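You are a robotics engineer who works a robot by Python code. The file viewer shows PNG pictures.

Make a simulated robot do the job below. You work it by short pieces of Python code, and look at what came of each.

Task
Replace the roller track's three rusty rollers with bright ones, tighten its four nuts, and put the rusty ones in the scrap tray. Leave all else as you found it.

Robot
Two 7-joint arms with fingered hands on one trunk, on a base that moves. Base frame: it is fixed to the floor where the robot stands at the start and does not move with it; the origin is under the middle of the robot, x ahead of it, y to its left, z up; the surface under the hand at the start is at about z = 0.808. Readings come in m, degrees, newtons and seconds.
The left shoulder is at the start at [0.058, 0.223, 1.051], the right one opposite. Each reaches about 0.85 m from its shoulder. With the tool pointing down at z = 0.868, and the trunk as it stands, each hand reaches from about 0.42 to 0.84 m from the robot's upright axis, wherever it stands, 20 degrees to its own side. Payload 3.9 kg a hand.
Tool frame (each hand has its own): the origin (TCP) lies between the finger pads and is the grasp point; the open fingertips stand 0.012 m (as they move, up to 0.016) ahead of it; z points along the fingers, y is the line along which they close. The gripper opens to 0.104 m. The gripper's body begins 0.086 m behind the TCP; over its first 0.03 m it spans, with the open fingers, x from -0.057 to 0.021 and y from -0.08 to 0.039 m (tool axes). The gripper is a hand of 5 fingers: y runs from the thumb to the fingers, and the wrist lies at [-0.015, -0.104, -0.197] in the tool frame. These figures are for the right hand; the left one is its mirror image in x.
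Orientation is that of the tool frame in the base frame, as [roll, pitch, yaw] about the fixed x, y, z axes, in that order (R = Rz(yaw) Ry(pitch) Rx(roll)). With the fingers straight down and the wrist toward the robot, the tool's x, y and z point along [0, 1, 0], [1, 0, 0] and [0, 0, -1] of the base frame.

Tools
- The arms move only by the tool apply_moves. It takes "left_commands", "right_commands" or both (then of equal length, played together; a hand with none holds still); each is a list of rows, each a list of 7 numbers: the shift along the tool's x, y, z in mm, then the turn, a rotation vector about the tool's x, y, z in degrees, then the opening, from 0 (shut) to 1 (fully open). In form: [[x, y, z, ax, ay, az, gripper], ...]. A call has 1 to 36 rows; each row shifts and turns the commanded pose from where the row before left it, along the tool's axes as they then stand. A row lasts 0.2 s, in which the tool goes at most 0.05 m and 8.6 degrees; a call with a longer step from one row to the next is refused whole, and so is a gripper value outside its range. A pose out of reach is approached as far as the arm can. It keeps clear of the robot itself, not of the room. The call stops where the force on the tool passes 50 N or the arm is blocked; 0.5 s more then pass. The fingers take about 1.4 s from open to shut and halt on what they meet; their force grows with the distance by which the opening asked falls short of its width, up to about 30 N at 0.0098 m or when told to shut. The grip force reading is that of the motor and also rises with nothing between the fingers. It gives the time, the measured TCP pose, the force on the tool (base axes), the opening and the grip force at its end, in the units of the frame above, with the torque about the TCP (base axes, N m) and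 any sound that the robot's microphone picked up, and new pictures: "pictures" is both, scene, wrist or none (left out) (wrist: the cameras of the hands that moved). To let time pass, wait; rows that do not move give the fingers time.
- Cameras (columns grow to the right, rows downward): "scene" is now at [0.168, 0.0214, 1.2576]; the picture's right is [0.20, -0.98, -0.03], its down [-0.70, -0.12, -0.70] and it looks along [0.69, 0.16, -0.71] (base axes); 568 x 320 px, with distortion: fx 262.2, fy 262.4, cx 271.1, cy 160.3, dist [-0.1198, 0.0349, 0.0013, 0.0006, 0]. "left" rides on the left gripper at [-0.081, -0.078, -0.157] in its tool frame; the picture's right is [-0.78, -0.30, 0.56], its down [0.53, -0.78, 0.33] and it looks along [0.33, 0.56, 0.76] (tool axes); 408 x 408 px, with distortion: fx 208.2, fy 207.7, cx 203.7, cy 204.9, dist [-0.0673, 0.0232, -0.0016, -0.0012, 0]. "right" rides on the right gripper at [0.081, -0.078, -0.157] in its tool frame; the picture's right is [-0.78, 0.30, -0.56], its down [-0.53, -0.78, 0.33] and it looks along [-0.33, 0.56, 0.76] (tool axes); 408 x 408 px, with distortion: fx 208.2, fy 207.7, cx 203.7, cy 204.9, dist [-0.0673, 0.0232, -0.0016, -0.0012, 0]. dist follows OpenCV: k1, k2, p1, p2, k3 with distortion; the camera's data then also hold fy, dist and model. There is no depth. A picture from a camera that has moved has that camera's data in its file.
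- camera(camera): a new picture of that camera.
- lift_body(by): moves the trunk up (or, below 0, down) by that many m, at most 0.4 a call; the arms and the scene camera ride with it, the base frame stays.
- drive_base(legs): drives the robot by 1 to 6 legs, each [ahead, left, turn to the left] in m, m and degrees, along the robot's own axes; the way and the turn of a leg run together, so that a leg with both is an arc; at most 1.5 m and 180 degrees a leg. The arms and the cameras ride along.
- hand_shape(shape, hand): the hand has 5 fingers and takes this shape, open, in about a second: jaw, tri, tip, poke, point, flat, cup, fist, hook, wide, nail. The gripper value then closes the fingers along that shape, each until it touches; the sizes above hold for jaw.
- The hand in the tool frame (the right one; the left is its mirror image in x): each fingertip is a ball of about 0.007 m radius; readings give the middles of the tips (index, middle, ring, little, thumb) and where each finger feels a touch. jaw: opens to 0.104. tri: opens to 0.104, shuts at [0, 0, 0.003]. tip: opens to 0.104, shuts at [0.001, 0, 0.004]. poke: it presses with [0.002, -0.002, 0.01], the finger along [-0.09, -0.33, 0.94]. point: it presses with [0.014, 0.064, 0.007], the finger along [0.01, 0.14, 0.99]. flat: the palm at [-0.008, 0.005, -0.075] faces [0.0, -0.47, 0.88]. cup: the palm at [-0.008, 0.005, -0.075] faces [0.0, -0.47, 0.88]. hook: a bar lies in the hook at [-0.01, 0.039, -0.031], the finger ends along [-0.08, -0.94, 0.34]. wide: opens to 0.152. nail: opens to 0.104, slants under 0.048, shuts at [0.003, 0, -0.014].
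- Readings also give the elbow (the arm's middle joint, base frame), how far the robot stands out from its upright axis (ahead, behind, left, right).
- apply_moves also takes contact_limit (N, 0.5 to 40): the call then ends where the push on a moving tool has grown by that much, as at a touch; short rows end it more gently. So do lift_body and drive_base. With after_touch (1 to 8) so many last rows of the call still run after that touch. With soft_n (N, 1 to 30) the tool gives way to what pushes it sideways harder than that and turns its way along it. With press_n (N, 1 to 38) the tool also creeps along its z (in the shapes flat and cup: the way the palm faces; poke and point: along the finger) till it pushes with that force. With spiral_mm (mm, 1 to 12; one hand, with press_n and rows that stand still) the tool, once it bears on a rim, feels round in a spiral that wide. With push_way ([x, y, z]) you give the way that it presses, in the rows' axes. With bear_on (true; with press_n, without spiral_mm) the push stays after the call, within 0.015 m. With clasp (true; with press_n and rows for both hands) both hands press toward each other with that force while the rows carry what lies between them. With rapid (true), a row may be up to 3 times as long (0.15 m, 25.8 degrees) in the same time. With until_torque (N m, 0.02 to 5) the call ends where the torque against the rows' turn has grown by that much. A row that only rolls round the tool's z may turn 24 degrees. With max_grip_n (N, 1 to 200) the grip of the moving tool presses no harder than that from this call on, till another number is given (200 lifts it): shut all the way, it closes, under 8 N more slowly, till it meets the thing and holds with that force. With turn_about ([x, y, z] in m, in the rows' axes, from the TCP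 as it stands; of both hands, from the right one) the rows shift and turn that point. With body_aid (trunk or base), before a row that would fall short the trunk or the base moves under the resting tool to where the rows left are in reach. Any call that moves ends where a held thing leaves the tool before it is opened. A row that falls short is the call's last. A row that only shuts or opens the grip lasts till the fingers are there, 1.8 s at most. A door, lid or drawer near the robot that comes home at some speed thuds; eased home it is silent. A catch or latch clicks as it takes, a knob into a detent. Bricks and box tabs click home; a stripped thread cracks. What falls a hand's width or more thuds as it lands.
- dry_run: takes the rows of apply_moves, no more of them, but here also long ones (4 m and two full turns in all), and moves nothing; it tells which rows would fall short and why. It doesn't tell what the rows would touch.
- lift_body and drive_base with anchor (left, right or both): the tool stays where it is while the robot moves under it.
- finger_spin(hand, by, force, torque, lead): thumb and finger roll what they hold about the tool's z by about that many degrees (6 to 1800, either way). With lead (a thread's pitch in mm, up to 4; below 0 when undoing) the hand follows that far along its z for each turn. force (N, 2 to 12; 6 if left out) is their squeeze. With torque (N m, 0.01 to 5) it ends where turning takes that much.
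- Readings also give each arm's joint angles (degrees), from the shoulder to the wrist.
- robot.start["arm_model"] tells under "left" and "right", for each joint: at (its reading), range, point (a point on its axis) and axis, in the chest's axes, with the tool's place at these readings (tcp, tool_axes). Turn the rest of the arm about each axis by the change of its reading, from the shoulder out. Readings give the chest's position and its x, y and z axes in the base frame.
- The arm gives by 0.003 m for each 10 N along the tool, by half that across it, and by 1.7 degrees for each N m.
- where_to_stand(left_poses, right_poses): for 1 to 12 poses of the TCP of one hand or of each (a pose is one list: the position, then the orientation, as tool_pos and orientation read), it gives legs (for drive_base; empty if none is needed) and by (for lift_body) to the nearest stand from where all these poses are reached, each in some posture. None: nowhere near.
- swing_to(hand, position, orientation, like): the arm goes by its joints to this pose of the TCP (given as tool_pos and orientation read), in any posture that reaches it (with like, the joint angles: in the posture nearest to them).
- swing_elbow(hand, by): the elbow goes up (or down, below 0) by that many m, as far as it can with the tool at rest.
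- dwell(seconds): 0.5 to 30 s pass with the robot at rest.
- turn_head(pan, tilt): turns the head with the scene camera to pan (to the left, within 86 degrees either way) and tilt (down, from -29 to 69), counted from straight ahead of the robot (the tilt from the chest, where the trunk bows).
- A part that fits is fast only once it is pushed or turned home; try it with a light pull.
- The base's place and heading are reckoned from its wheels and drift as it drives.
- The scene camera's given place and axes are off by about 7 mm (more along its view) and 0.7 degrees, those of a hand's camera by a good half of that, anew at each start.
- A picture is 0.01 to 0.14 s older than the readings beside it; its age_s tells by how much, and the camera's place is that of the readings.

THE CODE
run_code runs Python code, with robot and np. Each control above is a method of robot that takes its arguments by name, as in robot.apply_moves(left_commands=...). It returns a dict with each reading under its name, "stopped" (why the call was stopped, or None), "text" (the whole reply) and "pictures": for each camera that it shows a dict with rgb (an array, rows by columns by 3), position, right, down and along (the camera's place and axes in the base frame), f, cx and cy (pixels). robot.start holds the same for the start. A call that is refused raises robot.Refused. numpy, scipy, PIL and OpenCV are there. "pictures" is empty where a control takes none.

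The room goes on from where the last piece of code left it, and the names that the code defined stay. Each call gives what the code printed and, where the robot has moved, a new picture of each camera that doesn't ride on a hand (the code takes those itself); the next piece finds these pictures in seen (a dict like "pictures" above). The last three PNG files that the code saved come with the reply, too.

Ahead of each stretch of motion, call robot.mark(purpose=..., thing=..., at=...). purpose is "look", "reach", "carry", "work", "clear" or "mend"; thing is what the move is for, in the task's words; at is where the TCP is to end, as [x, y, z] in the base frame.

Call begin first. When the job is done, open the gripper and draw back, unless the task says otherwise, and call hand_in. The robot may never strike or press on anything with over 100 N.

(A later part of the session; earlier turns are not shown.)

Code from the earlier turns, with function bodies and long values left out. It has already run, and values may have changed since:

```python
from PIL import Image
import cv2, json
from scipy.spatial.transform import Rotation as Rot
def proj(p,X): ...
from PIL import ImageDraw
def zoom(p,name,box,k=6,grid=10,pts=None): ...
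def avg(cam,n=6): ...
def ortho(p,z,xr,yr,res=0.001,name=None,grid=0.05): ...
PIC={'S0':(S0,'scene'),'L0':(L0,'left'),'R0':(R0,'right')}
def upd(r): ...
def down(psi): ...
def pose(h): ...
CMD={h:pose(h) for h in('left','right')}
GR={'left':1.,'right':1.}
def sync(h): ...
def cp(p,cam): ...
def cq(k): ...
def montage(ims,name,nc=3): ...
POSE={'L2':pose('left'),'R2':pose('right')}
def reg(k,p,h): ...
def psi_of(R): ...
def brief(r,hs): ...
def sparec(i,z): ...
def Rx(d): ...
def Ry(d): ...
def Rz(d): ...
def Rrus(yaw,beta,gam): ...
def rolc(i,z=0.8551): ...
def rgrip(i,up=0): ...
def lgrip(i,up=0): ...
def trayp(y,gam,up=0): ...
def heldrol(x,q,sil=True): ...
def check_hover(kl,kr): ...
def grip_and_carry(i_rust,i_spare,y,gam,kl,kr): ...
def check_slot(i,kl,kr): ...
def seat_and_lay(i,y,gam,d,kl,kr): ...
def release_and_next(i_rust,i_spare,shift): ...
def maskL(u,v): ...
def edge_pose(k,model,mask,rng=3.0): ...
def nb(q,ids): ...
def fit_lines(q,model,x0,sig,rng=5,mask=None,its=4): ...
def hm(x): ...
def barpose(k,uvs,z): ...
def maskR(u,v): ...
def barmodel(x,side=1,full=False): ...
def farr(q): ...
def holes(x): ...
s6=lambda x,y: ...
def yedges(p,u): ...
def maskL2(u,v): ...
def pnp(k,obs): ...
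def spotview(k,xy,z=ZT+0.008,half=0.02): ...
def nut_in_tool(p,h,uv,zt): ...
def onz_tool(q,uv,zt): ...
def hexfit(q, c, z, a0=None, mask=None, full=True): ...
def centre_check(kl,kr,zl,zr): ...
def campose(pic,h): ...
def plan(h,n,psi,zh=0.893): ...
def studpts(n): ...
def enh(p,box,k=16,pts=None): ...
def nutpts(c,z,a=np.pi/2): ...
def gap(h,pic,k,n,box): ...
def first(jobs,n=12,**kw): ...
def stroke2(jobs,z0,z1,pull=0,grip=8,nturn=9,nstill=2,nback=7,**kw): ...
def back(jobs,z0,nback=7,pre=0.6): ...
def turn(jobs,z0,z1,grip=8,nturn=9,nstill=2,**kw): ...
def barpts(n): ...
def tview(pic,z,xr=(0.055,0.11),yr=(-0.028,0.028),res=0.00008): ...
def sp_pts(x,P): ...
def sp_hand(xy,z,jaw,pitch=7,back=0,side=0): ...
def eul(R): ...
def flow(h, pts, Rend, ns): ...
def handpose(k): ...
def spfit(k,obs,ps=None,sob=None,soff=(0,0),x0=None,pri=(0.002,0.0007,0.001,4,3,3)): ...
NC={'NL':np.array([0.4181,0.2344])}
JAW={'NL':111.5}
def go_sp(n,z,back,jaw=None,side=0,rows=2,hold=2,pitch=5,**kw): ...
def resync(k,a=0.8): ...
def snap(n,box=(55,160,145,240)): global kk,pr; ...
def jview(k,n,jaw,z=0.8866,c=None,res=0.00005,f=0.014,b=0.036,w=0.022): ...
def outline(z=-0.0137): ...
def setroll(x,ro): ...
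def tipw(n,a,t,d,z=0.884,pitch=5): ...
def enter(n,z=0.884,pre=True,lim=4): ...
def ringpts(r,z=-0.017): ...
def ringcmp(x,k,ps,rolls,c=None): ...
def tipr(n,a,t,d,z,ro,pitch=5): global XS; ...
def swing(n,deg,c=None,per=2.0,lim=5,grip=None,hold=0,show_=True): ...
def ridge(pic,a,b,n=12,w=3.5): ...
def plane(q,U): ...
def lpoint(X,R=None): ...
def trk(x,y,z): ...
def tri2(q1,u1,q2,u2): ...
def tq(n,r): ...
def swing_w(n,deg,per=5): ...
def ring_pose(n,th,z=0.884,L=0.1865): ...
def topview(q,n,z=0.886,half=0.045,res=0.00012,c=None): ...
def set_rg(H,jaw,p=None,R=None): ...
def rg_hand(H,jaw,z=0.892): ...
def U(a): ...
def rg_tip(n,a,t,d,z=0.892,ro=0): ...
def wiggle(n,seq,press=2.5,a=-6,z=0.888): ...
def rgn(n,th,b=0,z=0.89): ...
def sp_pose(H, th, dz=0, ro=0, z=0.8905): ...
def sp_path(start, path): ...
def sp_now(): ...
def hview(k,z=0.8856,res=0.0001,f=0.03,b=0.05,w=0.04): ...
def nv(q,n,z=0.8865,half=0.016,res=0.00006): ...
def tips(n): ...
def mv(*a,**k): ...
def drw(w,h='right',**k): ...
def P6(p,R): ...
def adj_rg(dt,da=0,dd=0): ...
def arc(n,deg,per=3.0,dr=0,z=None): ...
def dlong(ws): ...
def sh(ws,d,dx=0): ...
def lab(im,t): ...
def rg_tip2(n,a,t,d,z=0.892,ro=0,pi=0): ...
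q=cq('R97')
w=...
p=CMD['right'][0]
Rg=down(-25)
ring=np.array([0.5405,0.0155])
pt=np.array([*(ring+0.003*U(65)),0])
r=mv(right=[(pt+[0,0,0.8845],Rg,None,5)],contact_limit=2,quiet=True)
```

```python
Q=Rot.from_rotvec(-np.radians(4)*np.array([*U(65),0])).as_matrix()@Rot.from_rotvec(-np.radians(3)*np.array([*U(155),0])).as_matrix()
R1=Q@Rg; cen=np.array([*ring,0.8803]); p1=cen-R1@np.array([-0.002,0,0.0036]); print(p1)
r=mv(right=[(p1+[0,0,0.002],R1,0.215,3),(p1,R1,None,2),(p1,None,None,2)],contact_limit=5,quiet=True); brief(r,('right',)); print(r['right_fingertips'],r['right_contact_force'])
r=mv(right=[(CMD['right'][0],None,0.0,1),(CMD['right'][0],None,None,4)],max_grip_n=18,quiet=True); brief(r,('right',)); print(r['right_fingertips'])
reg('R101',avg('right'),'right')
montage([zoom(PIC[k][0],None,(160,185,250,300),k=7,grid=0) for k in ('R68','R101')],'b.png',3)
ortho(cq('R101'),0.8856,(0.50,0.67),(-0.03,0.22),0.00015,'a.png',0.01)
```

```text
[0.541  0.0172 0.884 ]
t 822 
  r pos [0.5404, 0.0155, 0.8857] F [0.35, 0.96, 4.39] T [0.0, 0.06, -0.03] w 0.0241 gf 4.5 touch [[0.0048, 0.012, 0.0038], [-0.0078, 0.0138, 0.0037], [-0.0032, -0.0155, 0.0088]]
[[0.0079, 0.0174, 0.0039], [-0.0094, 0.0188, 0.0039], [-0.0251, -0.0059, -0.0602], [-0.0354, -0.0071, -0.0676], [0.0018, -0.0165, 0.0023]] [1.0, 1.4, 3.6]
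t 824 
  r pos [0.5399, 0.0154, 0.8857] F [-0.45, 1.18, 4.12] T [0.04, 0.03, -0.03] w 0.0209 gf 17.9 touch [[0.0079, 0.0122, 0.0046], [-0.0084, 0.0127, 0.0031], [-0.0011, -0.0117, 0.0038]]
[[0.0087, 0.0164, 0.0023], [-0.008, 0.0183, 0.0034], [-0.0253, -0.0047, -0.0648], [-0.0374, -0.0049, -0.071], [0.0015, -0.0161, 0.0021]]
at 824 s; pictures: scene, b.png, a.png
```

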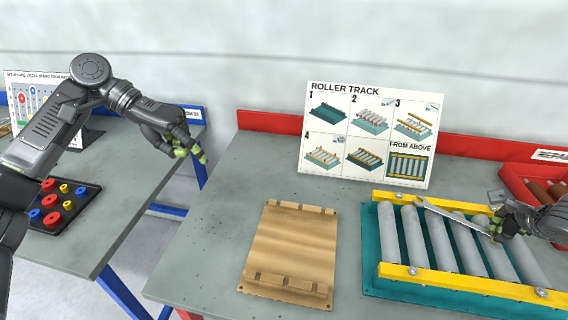

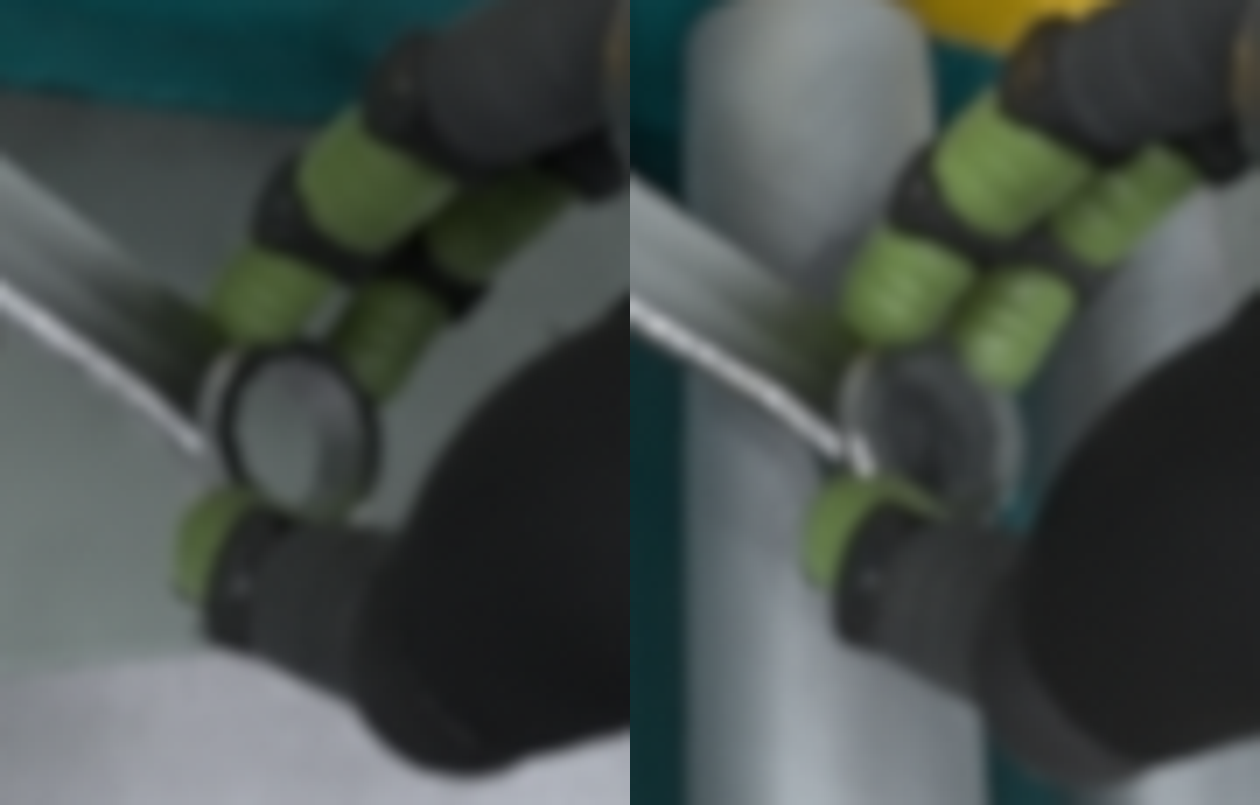

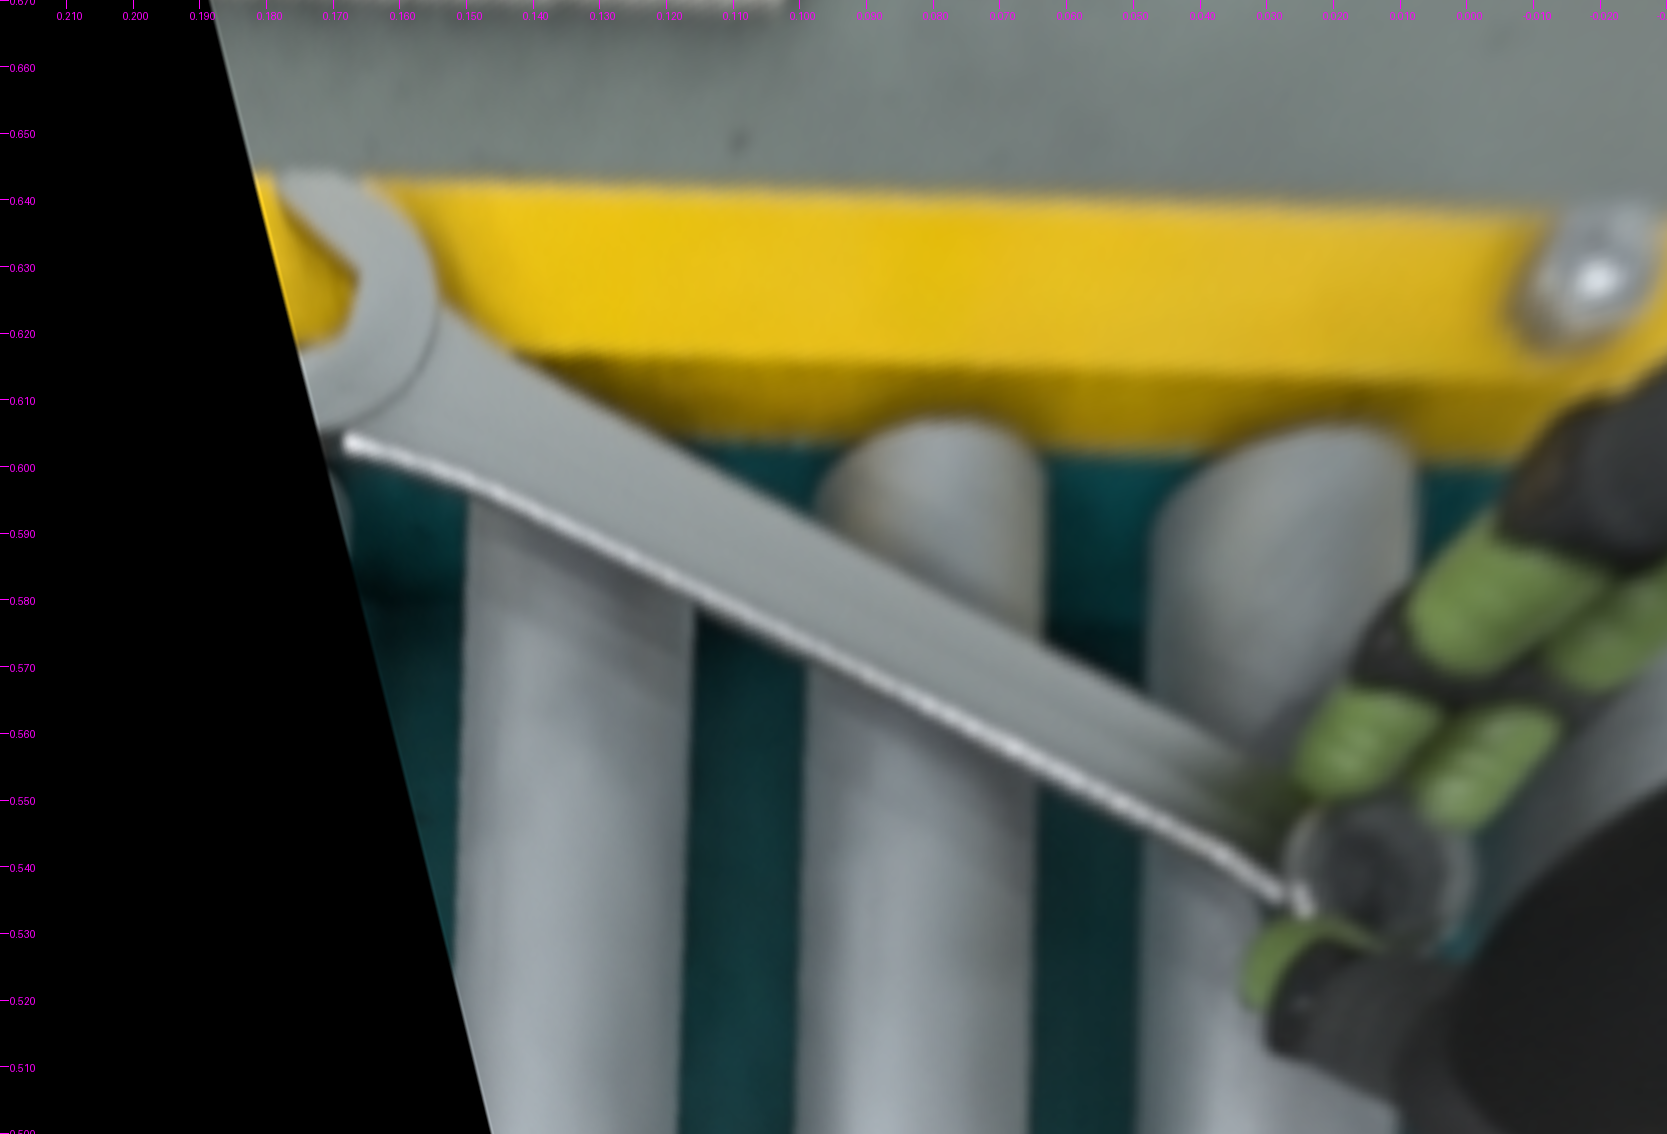

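```python
def Rz(a): return Rot.from_euler('z',a,degrees=True).as_matrix()
G2={}
def setG(H,jaw,pr=None,dz=0):
    p,R=pose('right') if pr is None else pr
    th=jaw+15; Qp=Rot.from_rotvec(np.arcsin(dz/0.186)*np.array([*U(th+90),0])).as_matrix(); S=Qp@Rz(jaw)
    G2['p']=S.T@(p-np.array([H[0],H[1],0.882])); G2['R']=S.T@R
def sp2(H,jaw,dz=0.005,ro=0):
    th=jaw+15; S=Rot.from_rotvec(np.arcsin(dz/0.186)*np.array([*U(th+90),0])).as_matrix()@Rot.from_rotvec(-np.radians(ro)*np.array([*U(th),0])).as_matrix()@Rz(jaw)
    return np.array([H[0],H[1],0.882])+S@G2['p'],S@G2['R']
def head2(pr=None):
    p,R=pose('right') if pr is None else pr; S=R@G2['R'].T; H=p-S@G2['p']; return H,np.degrees(np.arctan2(S[1,0],S[0,0]))
def tip2(a,t,d=0,dz=0.005,ro=0,n='FL'):
    j=JAW[n]; return sp2(NC[n]+U(j)*a/1000+U(j+90)*t/1000-0.0133*U(j+d),j+d,dz,ro)
def tips2(n='FL'):
    H,jaw=head2(); e=H[:2]+0.0133*U(jaw)-NC[n]; return [round(float(v),1) for v in (e@U(JAW[n])*1000,e@U(JAW[n]+90)*1000,jaw-JAW[n])]
def hview2(k,z=0.8856,res=0.0001,f=0.03,b=0.05,w=0.04):
    H,jaw=head2(POSE[k]); H=H[:2]; q=cq(k); u=U(jaw); v=U(jaw+90)
    S,T=np.meshgrid(np.arange(f,-b,-res),np.arange(w,-w,-res),indexing='ij'); P=np.concatenate([H+S[...,None]*u+T[...,None]*v,np.full(S.shape+(1,),z)],-1)
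    uv=proj(q,P.reshape(-1,3)).reshape(S.shape+(2,)).astype(np.float32)
    im=Image.fromarray(cv2.remap(q['rgb'],uv[...,0],uv[...,1],cv2.INTER_CUBIC)); d=ImageDraw.Draw(im)
    for t in(-0.0085,0,0.0085):
        for s in np.arange(0,im.height,24): d.line([((w-t)/res,s),((w-t)/res,s+4)],fill=(255,0,0))
    for s in np.arange(f-0.005,-b,-0.005): d.text((2,(f-s)/res-5),'%d'%round(s*1000),fill=(255,0,255))
    d.line([(w/res-10,f/res),(w/res+10,f/res)],fill=(255,0,0)); print(k,'H',H.round(4),'jaw %.1f'%jaw)
    return im
setG((0.6262,0.176),46.5); print(G2['p'])
w=[(*sp2((0.6262,0.177),46.5,0.0055),None,2),(*sp2((0.622,0.196),48.5,0.0055,-1),None,3),(*tip2(-14,0,0,0.0055,-2),None,3)]
drw(w)
robot.mark(purpose='carry',thing='spanner to the far-left nut',at=[float(v) for v in w[-1][0]])
r=mv(right=w+[(w[-1][0],None,None,2)],quiet=True); brief(r,('right',)); print(tips2(),r['right_fingertips'])
reg('R102',avg('right'),'right'); qs=cp(avg('scene',10),'scene')
montage([hview2('R102'),ortho(qs,0.8856,(0.59,0.67),(0.17,0.25),0.0001,None,0.01)],'a.png',2)
montage([zoom(PIC[k][0],None,(160,185,250,300),k=6,grid=0) for k in ('R101','R102')],'b.png',3)
```

```text
[-0.1759 -0.0479  0.0037]
8 rows: every row is in reach
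t 826 
  r pos [0.5418, 0.0417, 0.8892] F [-0.14, -0.33, -0.86] T [0.0, -0.04, -0.05] w 0.0205 gf 17.7 touch [[0.0077, 0.0123, 0.0046], [-0.0076, 0.0131, 0.0024], [0.0011, -0.0109, 0.003]]
[-14.8, 1.2, 0.3] [[0.0087, 0.0164, 0.0023], [-0.008, 0.0183, 0.0034], [-0.0253, -0.0047, -0.0648], [-0.0374, -0.0049, -0.071], [0.0015, -0.0161, 0.0021]]
R102 H [0.6185 0.2069] jaw 49.8
at 826 s; pictures: scene, a.png, b.png
```

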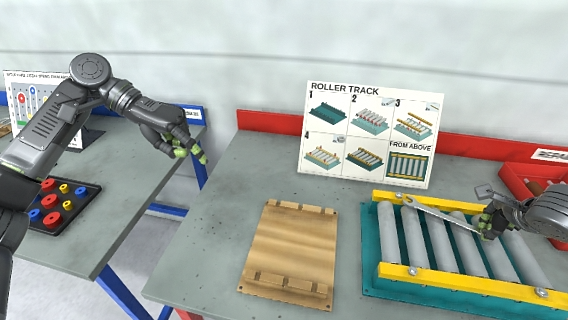

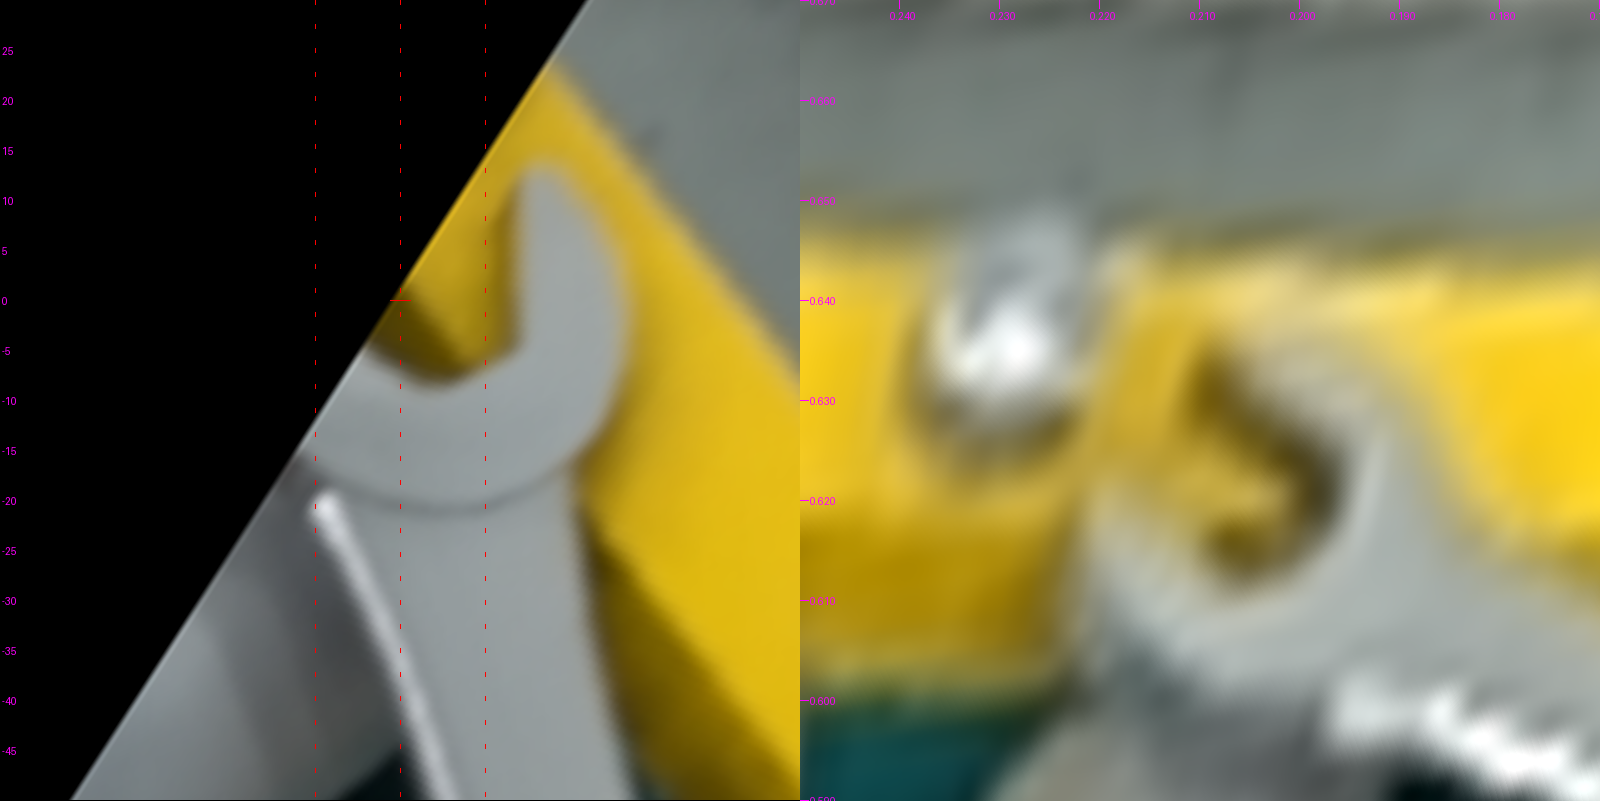

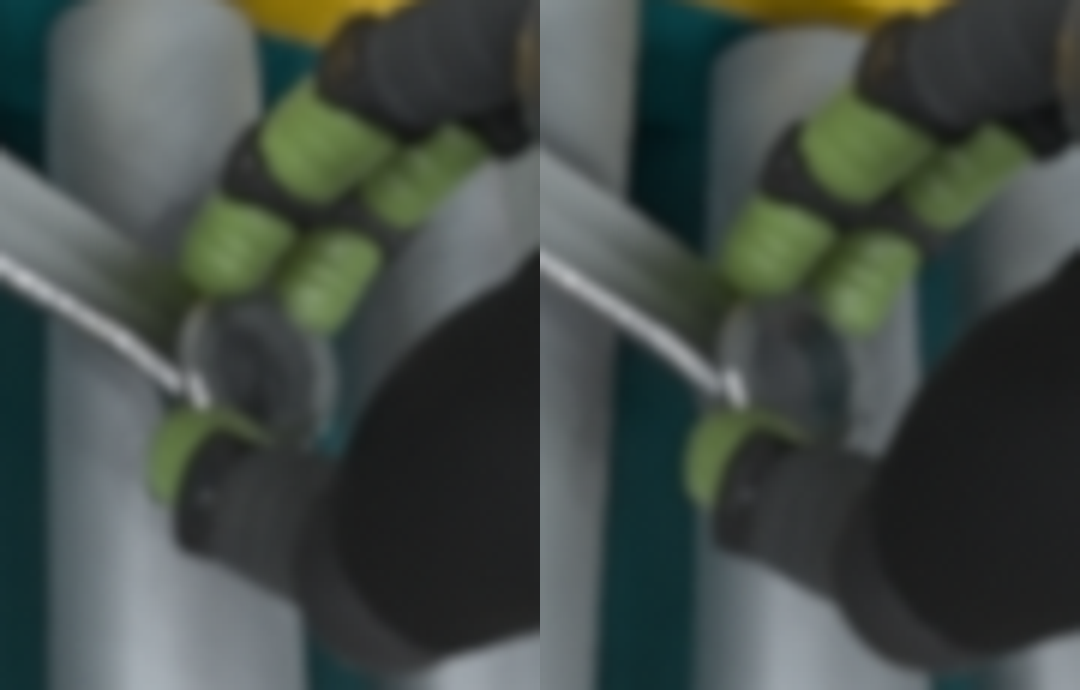

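```python
def adjG(dt,da=0,dd=0):
    H,jaw=head2(); p,R=pose('right'); S=R@G2['R'].T
    Hn=H+np.array([*(U(jaw+90)*dt/1000+U(jaw)*da/1000),0]); Sn=Rz(dd)@S
    G2['p']=Sn.T@(p-Hn); G2['R']=Sn.T@R; print(tips2())
adjG(-3.5,0.7,-0.5)
robot.mark(purpose='work',thing='spanner onto the far-left nut',at=[float(v) for v in tip2(13,0)[0]])
w=[(*tip2(-10,0.3,0,0.006,-2),None,2),(*tip2(0,0.3,0,0.006,-2),None,3),(*tip2(14,0,0,0.006,0),None,4)]
r=mv(right=w,contact_limit=3,quiet=True); brief(r,('right',)); print(tips2(),r['right_contact_force'])
reg('R103',avg('right'),'right'); qs=cp(avg('scene',10),'scene')
montage([hview2('R103'),ortho(qs,0.8856,(0.59,0.67),(0.18,0.26),0.0001,None,0.01)],'a.png',2)
```

```text
[-14.1, -2.4, -0.2]
t 827 stopped in row 6 (right hand): the force on the tool changed by as much as was asked; the commanded pose now lies on the row's line, as far along as the tool got
  r pos [0.5463, 0.0487, 0.8902] F None T [0.09, -0.03, -0.02] w 0.0204 gf 17.6 touch [[0.0085, 0.0112, 0.0055], [-0.0077, 0.013, 0.0024], [0.0002, -0.0108, 0.0039]]
[-6.1, 0.0, 0.2] [0.3, -0.6, -1.1]
R103 H [0.625  0.2127] jaw 49.7
at 827 s; pictures: scene, a.png
```

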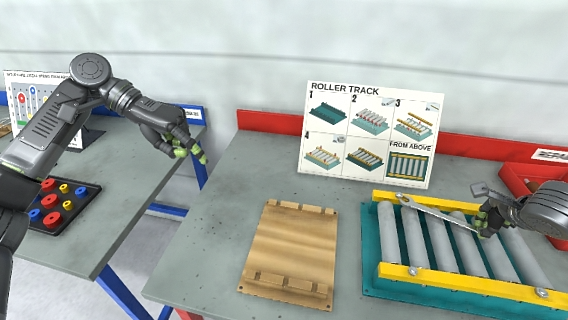

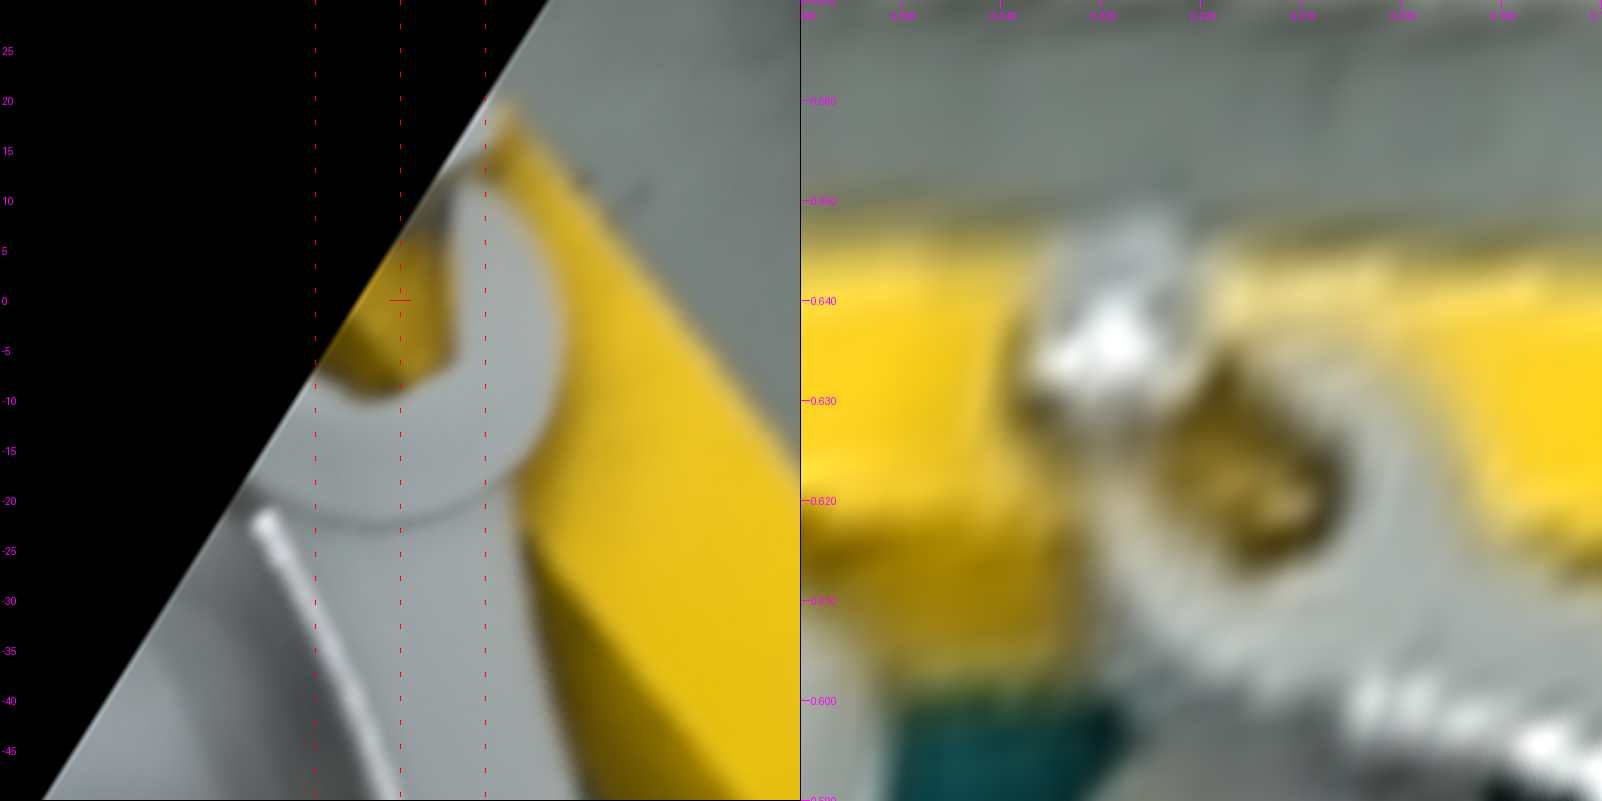

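```python
adjG(3.3,-1.0,1.2)
def pitchG(dg):
    # hand pitched head-down by dg about the ring, spanner unchanged
    Q=Rot.from_rotvec(np.radians(dg)*np.array([*U(105),0])).as_matrix(); c=G2['p']+G2['R']@[-0.002,0,0.0036]
    G2['p']=c+Q@(G2['p']-c); G2['R']=Q@G2['R']
pitchG(1.0)
w=[(*tip2(-7.8,0.5,0,0.006,-1.5),None,2),(*tip2(-7.5,-0.7,0,0.006,-1.5),None,2)]
r=mv(right=w,quiet=True)
way=CMD['right'][1].T@np.array([*U(JAW['FL']),0])
w=[(*tip2(-6,-1,0,0.006,-1.5),None,2),(*tip2(-5,-2,1,0.006,-1),None,2),(*tip2(-5,-1,-1,0.006,-1),None,2)]
r=mv(right=w+[(w[-1][0],None,None,2)],press_n=2,push_way=[float(v) for v in way],quiet=True); brief(r,('right',)); print(tips2())
reg('R104',avg('right'),'right'); qs=cp(avg('scene',10),'scene')
montage([hview2('R104'),ortho(qs,0.8856,(0.59,0.67),(0.18,0.26),0.0001,None,0.01)],'a.png',2)
```

```text
[-7.2, 3.6, 1.4]
t 831 
  r pos [0.5429, 0.0514, 0.8913] F [-1.73, -2.51, -0.41] T [0.05, -0.01, -0.01] w 0.0192 gf 18.0 touch [[0.0083, 0.0112, 0.0051], [-0.0074, 0.0128, 0.003], [0.0001, -0.0112, 0.0033]]
[-5.6, 0.4, -0.9]
R104 H [0.6249 0.2135] jaw 48.6
at 831 s; pictures: scene, a.png
```

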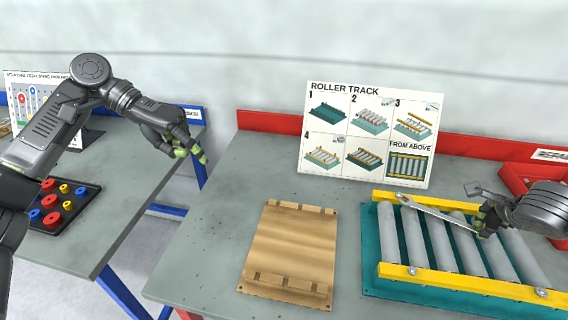

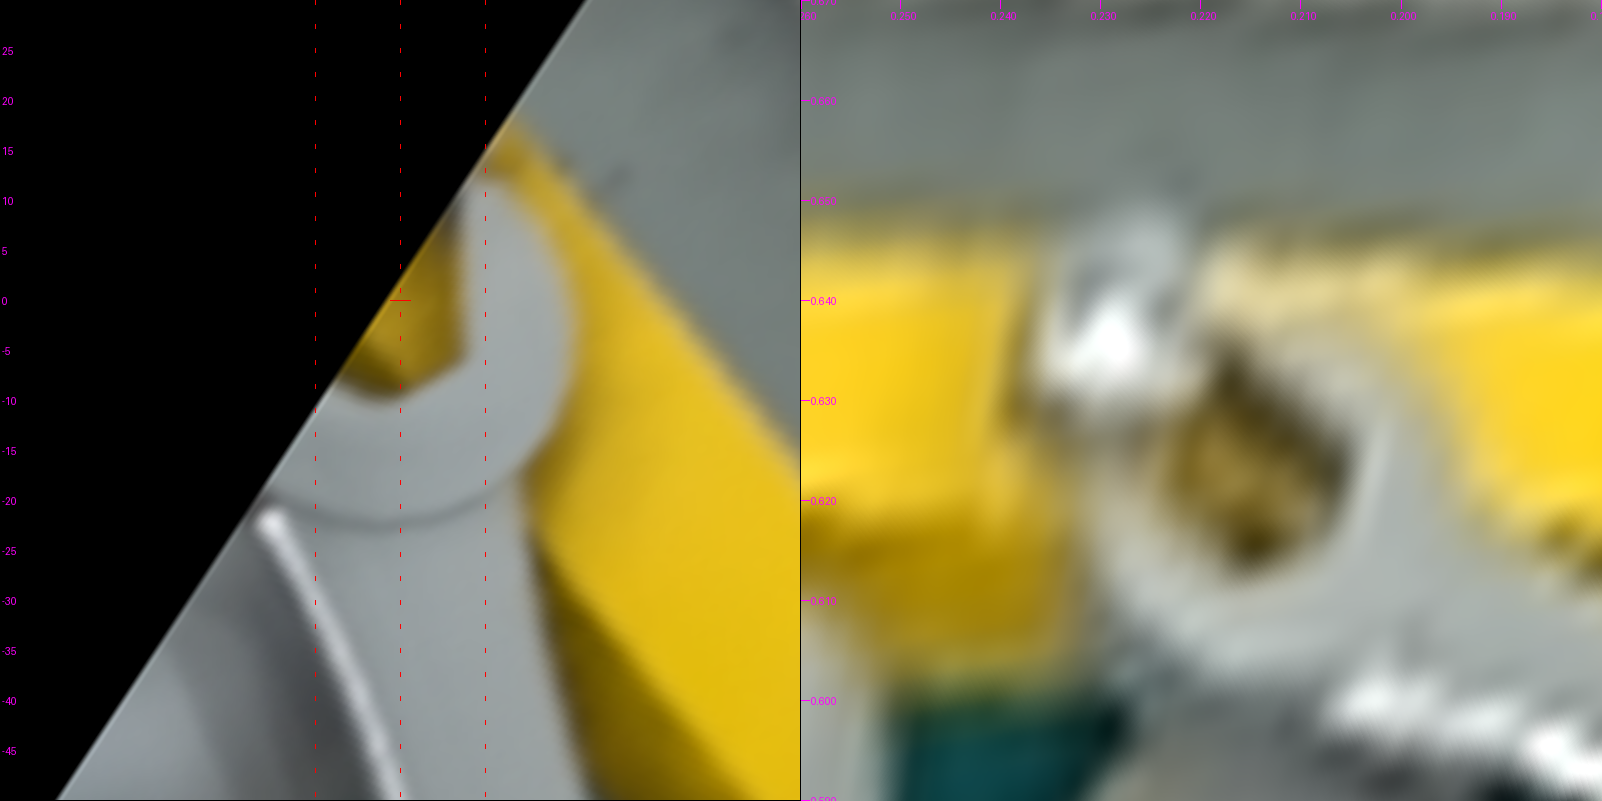

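```python
adjG(2.2,-0.8,1.3)
w=[(*tip2(-9.5,1.5,0,0.006,-1.5),None,2),(*tip2(-9,-0.8,0,0.006,-1.5),None,3),(*tip2(-7.5,-0.8,0,0.006,-1.5),None,2)]
r=mv(right=w+[(w[-1][0],None,None,2)],quiet=True); brief(r,('right',)); print(tips2())
reg('R105',avg('right'),'right'); qs=cp(avg('scene',10),'scene')
montage([hview2('R105'),ortho(qs,0.8856,(0.59,0.67),(0.18,0.26),0.0001,None,0.01)],'a.png',2)
```

```text
[-6.4, 2.9, 0.4]
t 833 
  r pos [0.544, 0.0492, 0.8941] F [-0.5, 0.02, -0.64] T [0.05, -0.05, 0.06] w 0.0193 gf 18.2 touch [[0.0081, 0.0109, 0.0058], [-0.0079, 0.0134, 0.0034], [0.0008, -0.0112, 0.0022]]
[-6.9, -0.6, 0.0]
R105 H [0.6249 0.2117] jaw 49.5
at 833 s; pictures: scene, a.png
```

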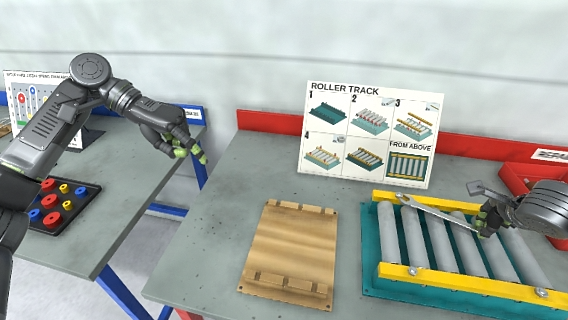

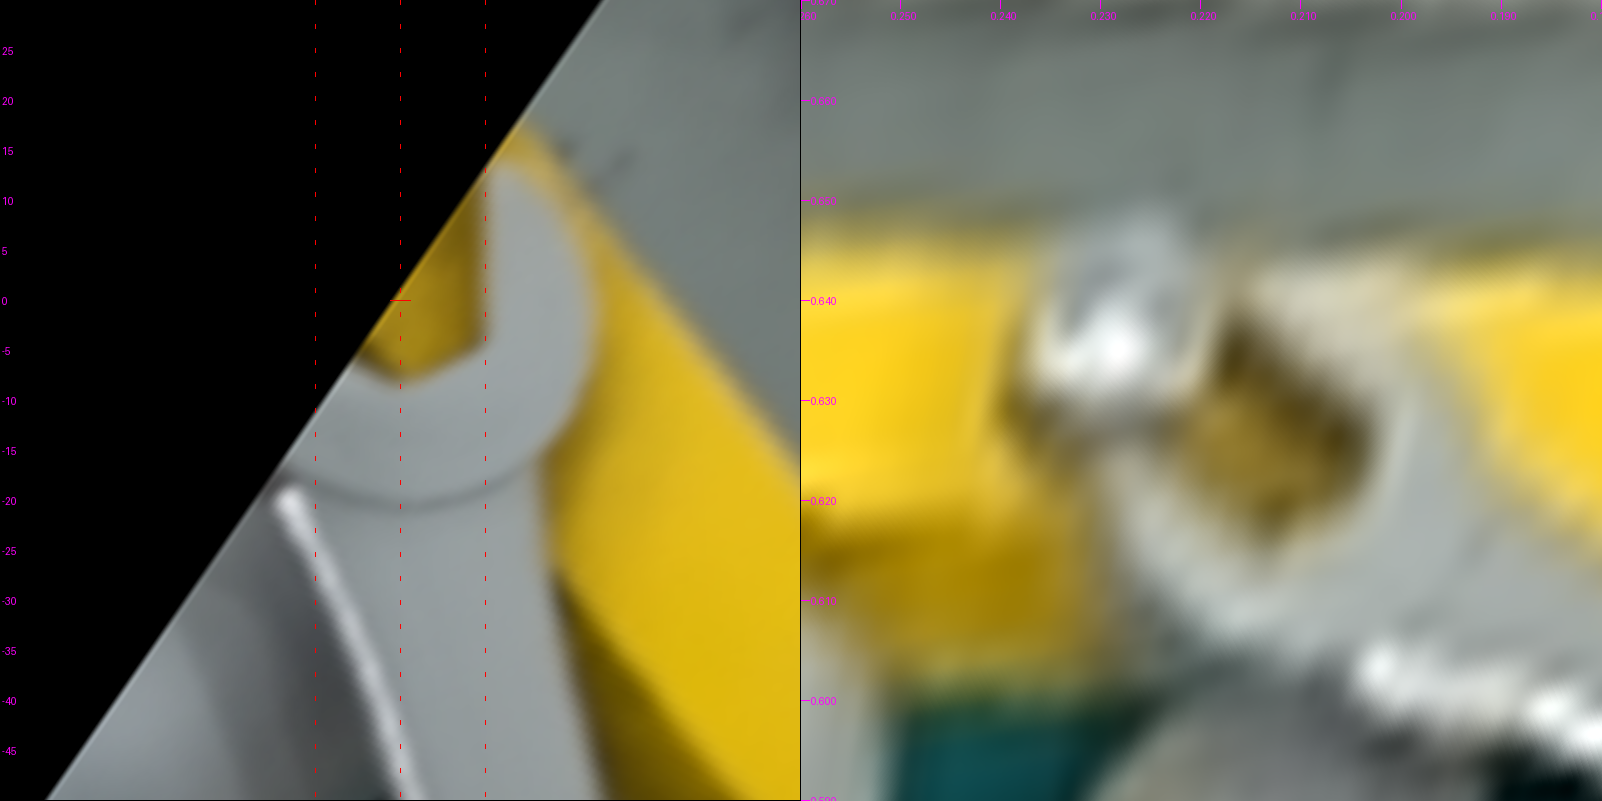

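```python
w=[(*tip2(-2,-0.4,0,0.0045,-1.5),None,2),(*tip2(13.5,0,0,0.0035,0),None,6)]
print(w[-1][0])
r=mv(right=w,contact_limit=3,quiet=True); brief(r,('right',)); print(tips2(),r['right_contact_force'])
reg('R106',avg('right'),'right'); qs=cp(avg('scene',10),'scene')
montage([hview2('R106'),ortho(qs,0.8856,(0.59,0.67),(0.18,0.26),0.0001,None,0.01)],'a.png',2)
```

```text
[0.5565 0.0652 0.889 ]
t 835 stopped in row 8 (right hand): the force on the tool changed by as much as was asked; the commanded pose now lies on the row's line, as far along as the tool got
  r pos [0.5576, 0.0659, 0.8894] F None T [0.01, -0.02, 0.06] w 0.0193 gf 17.9 touch [[0.0083, 0.0116, 0.0063], [-0.0083, 0.0126, 0.0031], [0.0013, -0.0109, 0.0031]]
[14.8, -0.6, -0.1] [-1.0, -0.8, -1.8]
R106 H [0.639  0.2283] jaw 49.4
at 835 s; pictures: scene, a.png
```

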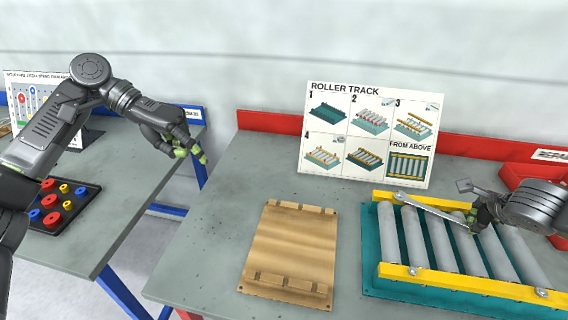

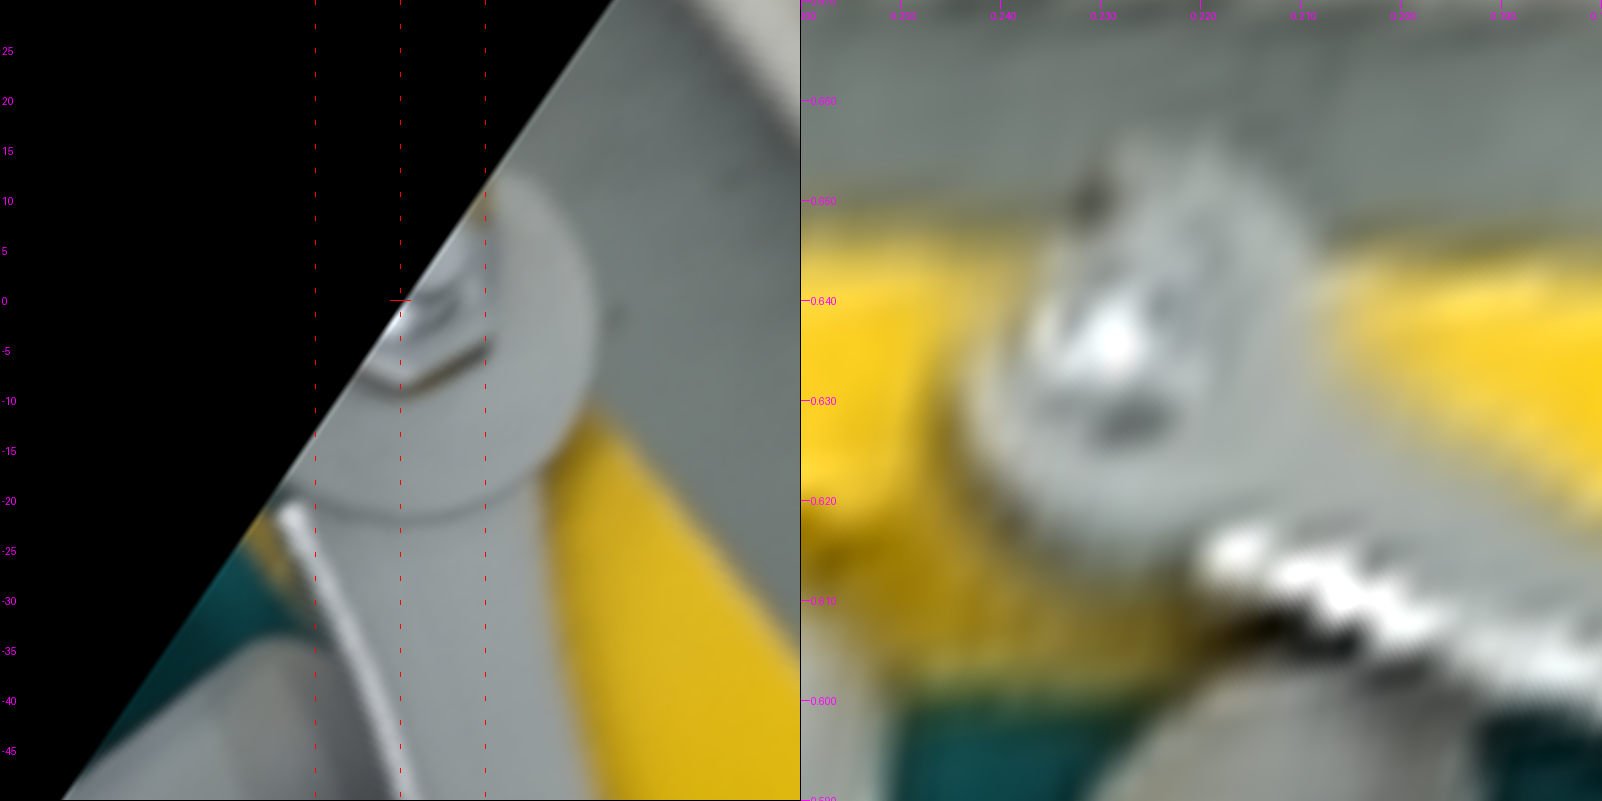

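```python
NC['FL']=np.array([0.6385,0.2275]); sync('right')
p=CMD['right'][0]; rr=np.linalg.norm(p[:2]-NC['FL']); th0=np.degrees(np.arctan2(*(NC['FL']-p[:2])[::-1])); print(rr,th0,eul(CMD['right'][1]))
w=arc('FL',35,per=3.0,dr=0.001,z=0.890)
robot.mark(purpose='work',thing='tighten the far-left nut',at=[float(v) for v in w[-1][0]])
r=mv(right=w+[(w[-1][0],None,None,3)],quiet=True); brief(r,('right',)); print(tq('FL',r),r['right_fingertips'])
reg('R107',avg('right'),'right')
montage([hview2('R107'),zoom(PIC['R107'][0],None,(160,185,250,300),k=7,grid=0)],'a.png',2)
```

```text
0.1807190360753399 63.40659159706959 [176.7, -0.5999999999999881, 66.49999999999999]
t 838 
  r pos [0.4774, 0.1404, 0.8906] F [3.07, -1.04, -0.18] T [-0.02, -0.04, 0.07] w 0.0189 gf 18.0 touch [[0.008, 0.0118, 0.0055], [-0.0084, 0.0136, 0.0045], [0.0019, -0.0108, 0.0028]]
(0.504941, 28.398226302807537, array([ 3.07, -1.04, -0.18])) [[0.0088, 0.0159, 0.0041], [-0.008, 0.0183, 0.0034], [-0.0253, -0.0047, -0.0648], [-0.0374, -0.0049, -0.071], [0.0011, -0.0161, 0.0024]]
R107 H [0.6369 0.2272] jaw 14.6
at 838 s; pictures: scene, a.png
```

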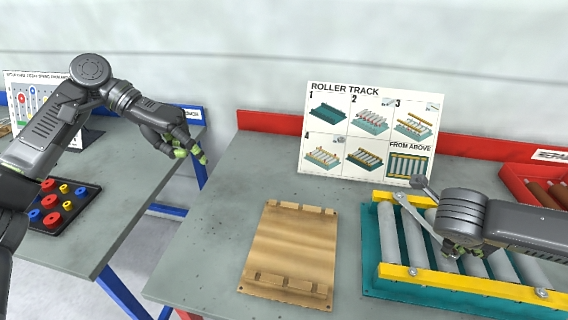

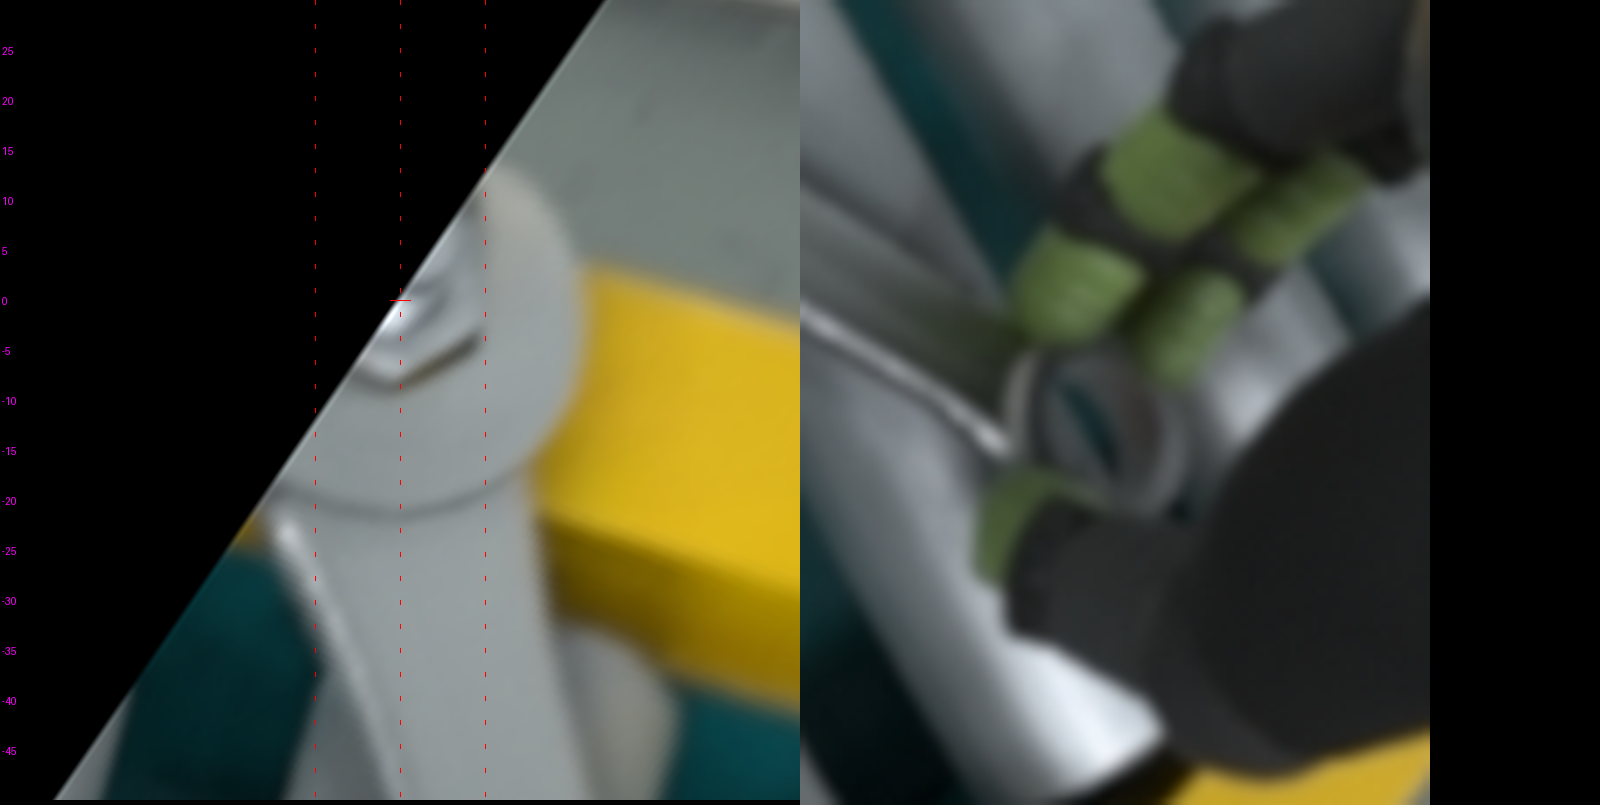

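```python
p,R=pose('right'); c=p+R@[-0.002,0,0.0036]; c[:2]+=0.0006*U(-60)
R1=down(psi_of(R)+0.5); 
pa=c+[0,0,-0.0042]-R@[-0.002,0,0.0036]
pb=np.array([c[0],c[1],0.8797])-R1@[-0.002,0,0.0036]; print(c,pa,pb)
robot.mark(purpose='work',thing='deeper grip on the spanner ring',at=[float(v) for v in pb])
r=mv(right=[(pa,R,None,2),(pa,None,0.255,1),(pa,None,None,2)],quiet=True); brief(r,('right',))
r=mv(right=[(pb,R1,None,3)],contact_limit=3,quiet=True); brief(r,('right',)); print(r['right_contact_force'],r['right_fingertips'])
r=mv(right=[(CMD['right'][0],None,0.0,1),(CMD['right'][0],None,None,4)],max_grip_n=20,quiet=True); brief(r,('right',)); print(r['right_fingertips'])
reg('R108',avg('right'),'right')
montage([hview2('R108'),zoom(PIC['R108'][0],None,(160,185,250,300),k=7,grid=0)],'a.png',2)
```

```text
[0.4761 0.1387 0.887 ] [0.4777 0.1399 0.8864] [0.4778 0.1397 0.8833]
t 840 
  r pos [0.4758, 0.1403, 0.8868] F [0.91, -0.35, 0.49] T [0.02, 0.03, 0.02] w 0.0276 gf 0.1 touch [[0.0059, 0.0158, 0.0048], [-0.008, 0.0157, 0.0033]]
t 841 
  r pos [0.4757, 0.1378, 0.8839] F None T [-0.01, -0.02, 0.0] w 0.0277 gf 0.0 touch [[0.0042, 0.0161, 0.0029], [-0.0077, 0.0146, 0.004]]
[1.0, -0.2, 0.6] [[0.0085, 0.0196, 0.0023], [-0.0077, 0.0217, 0.0044], [-0.0253, -0.0047, -0.0648], [-0.0374, -0.0049, -0.071], [0.001, -0.0191, 0.0027]]
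t 843 
  r pos [0.4755, 0.1383, 0.8838] F [0.96, 0.03, 0.43] T [0.02, -0.02, 0.03] w 0.0207 gf 19.9 touch [[0.0065, 0.0143, 0.0039], [-0.0086, 0.016, 0.0033], [0.0, -0.0078, 0.0027]]
[[0.0093, 0.0177, 0.0026], [-0.0078, 0.0197, 0.0028], [-0.025, -0.0063, -0.0656], [-0.0358, -0.007, -0.0697], [0.0005, -0.0132, 0.0025]]
R108 H [0.6338 0.2272] jaw 15.3
at 843 s; pictures: scene, a.png
```

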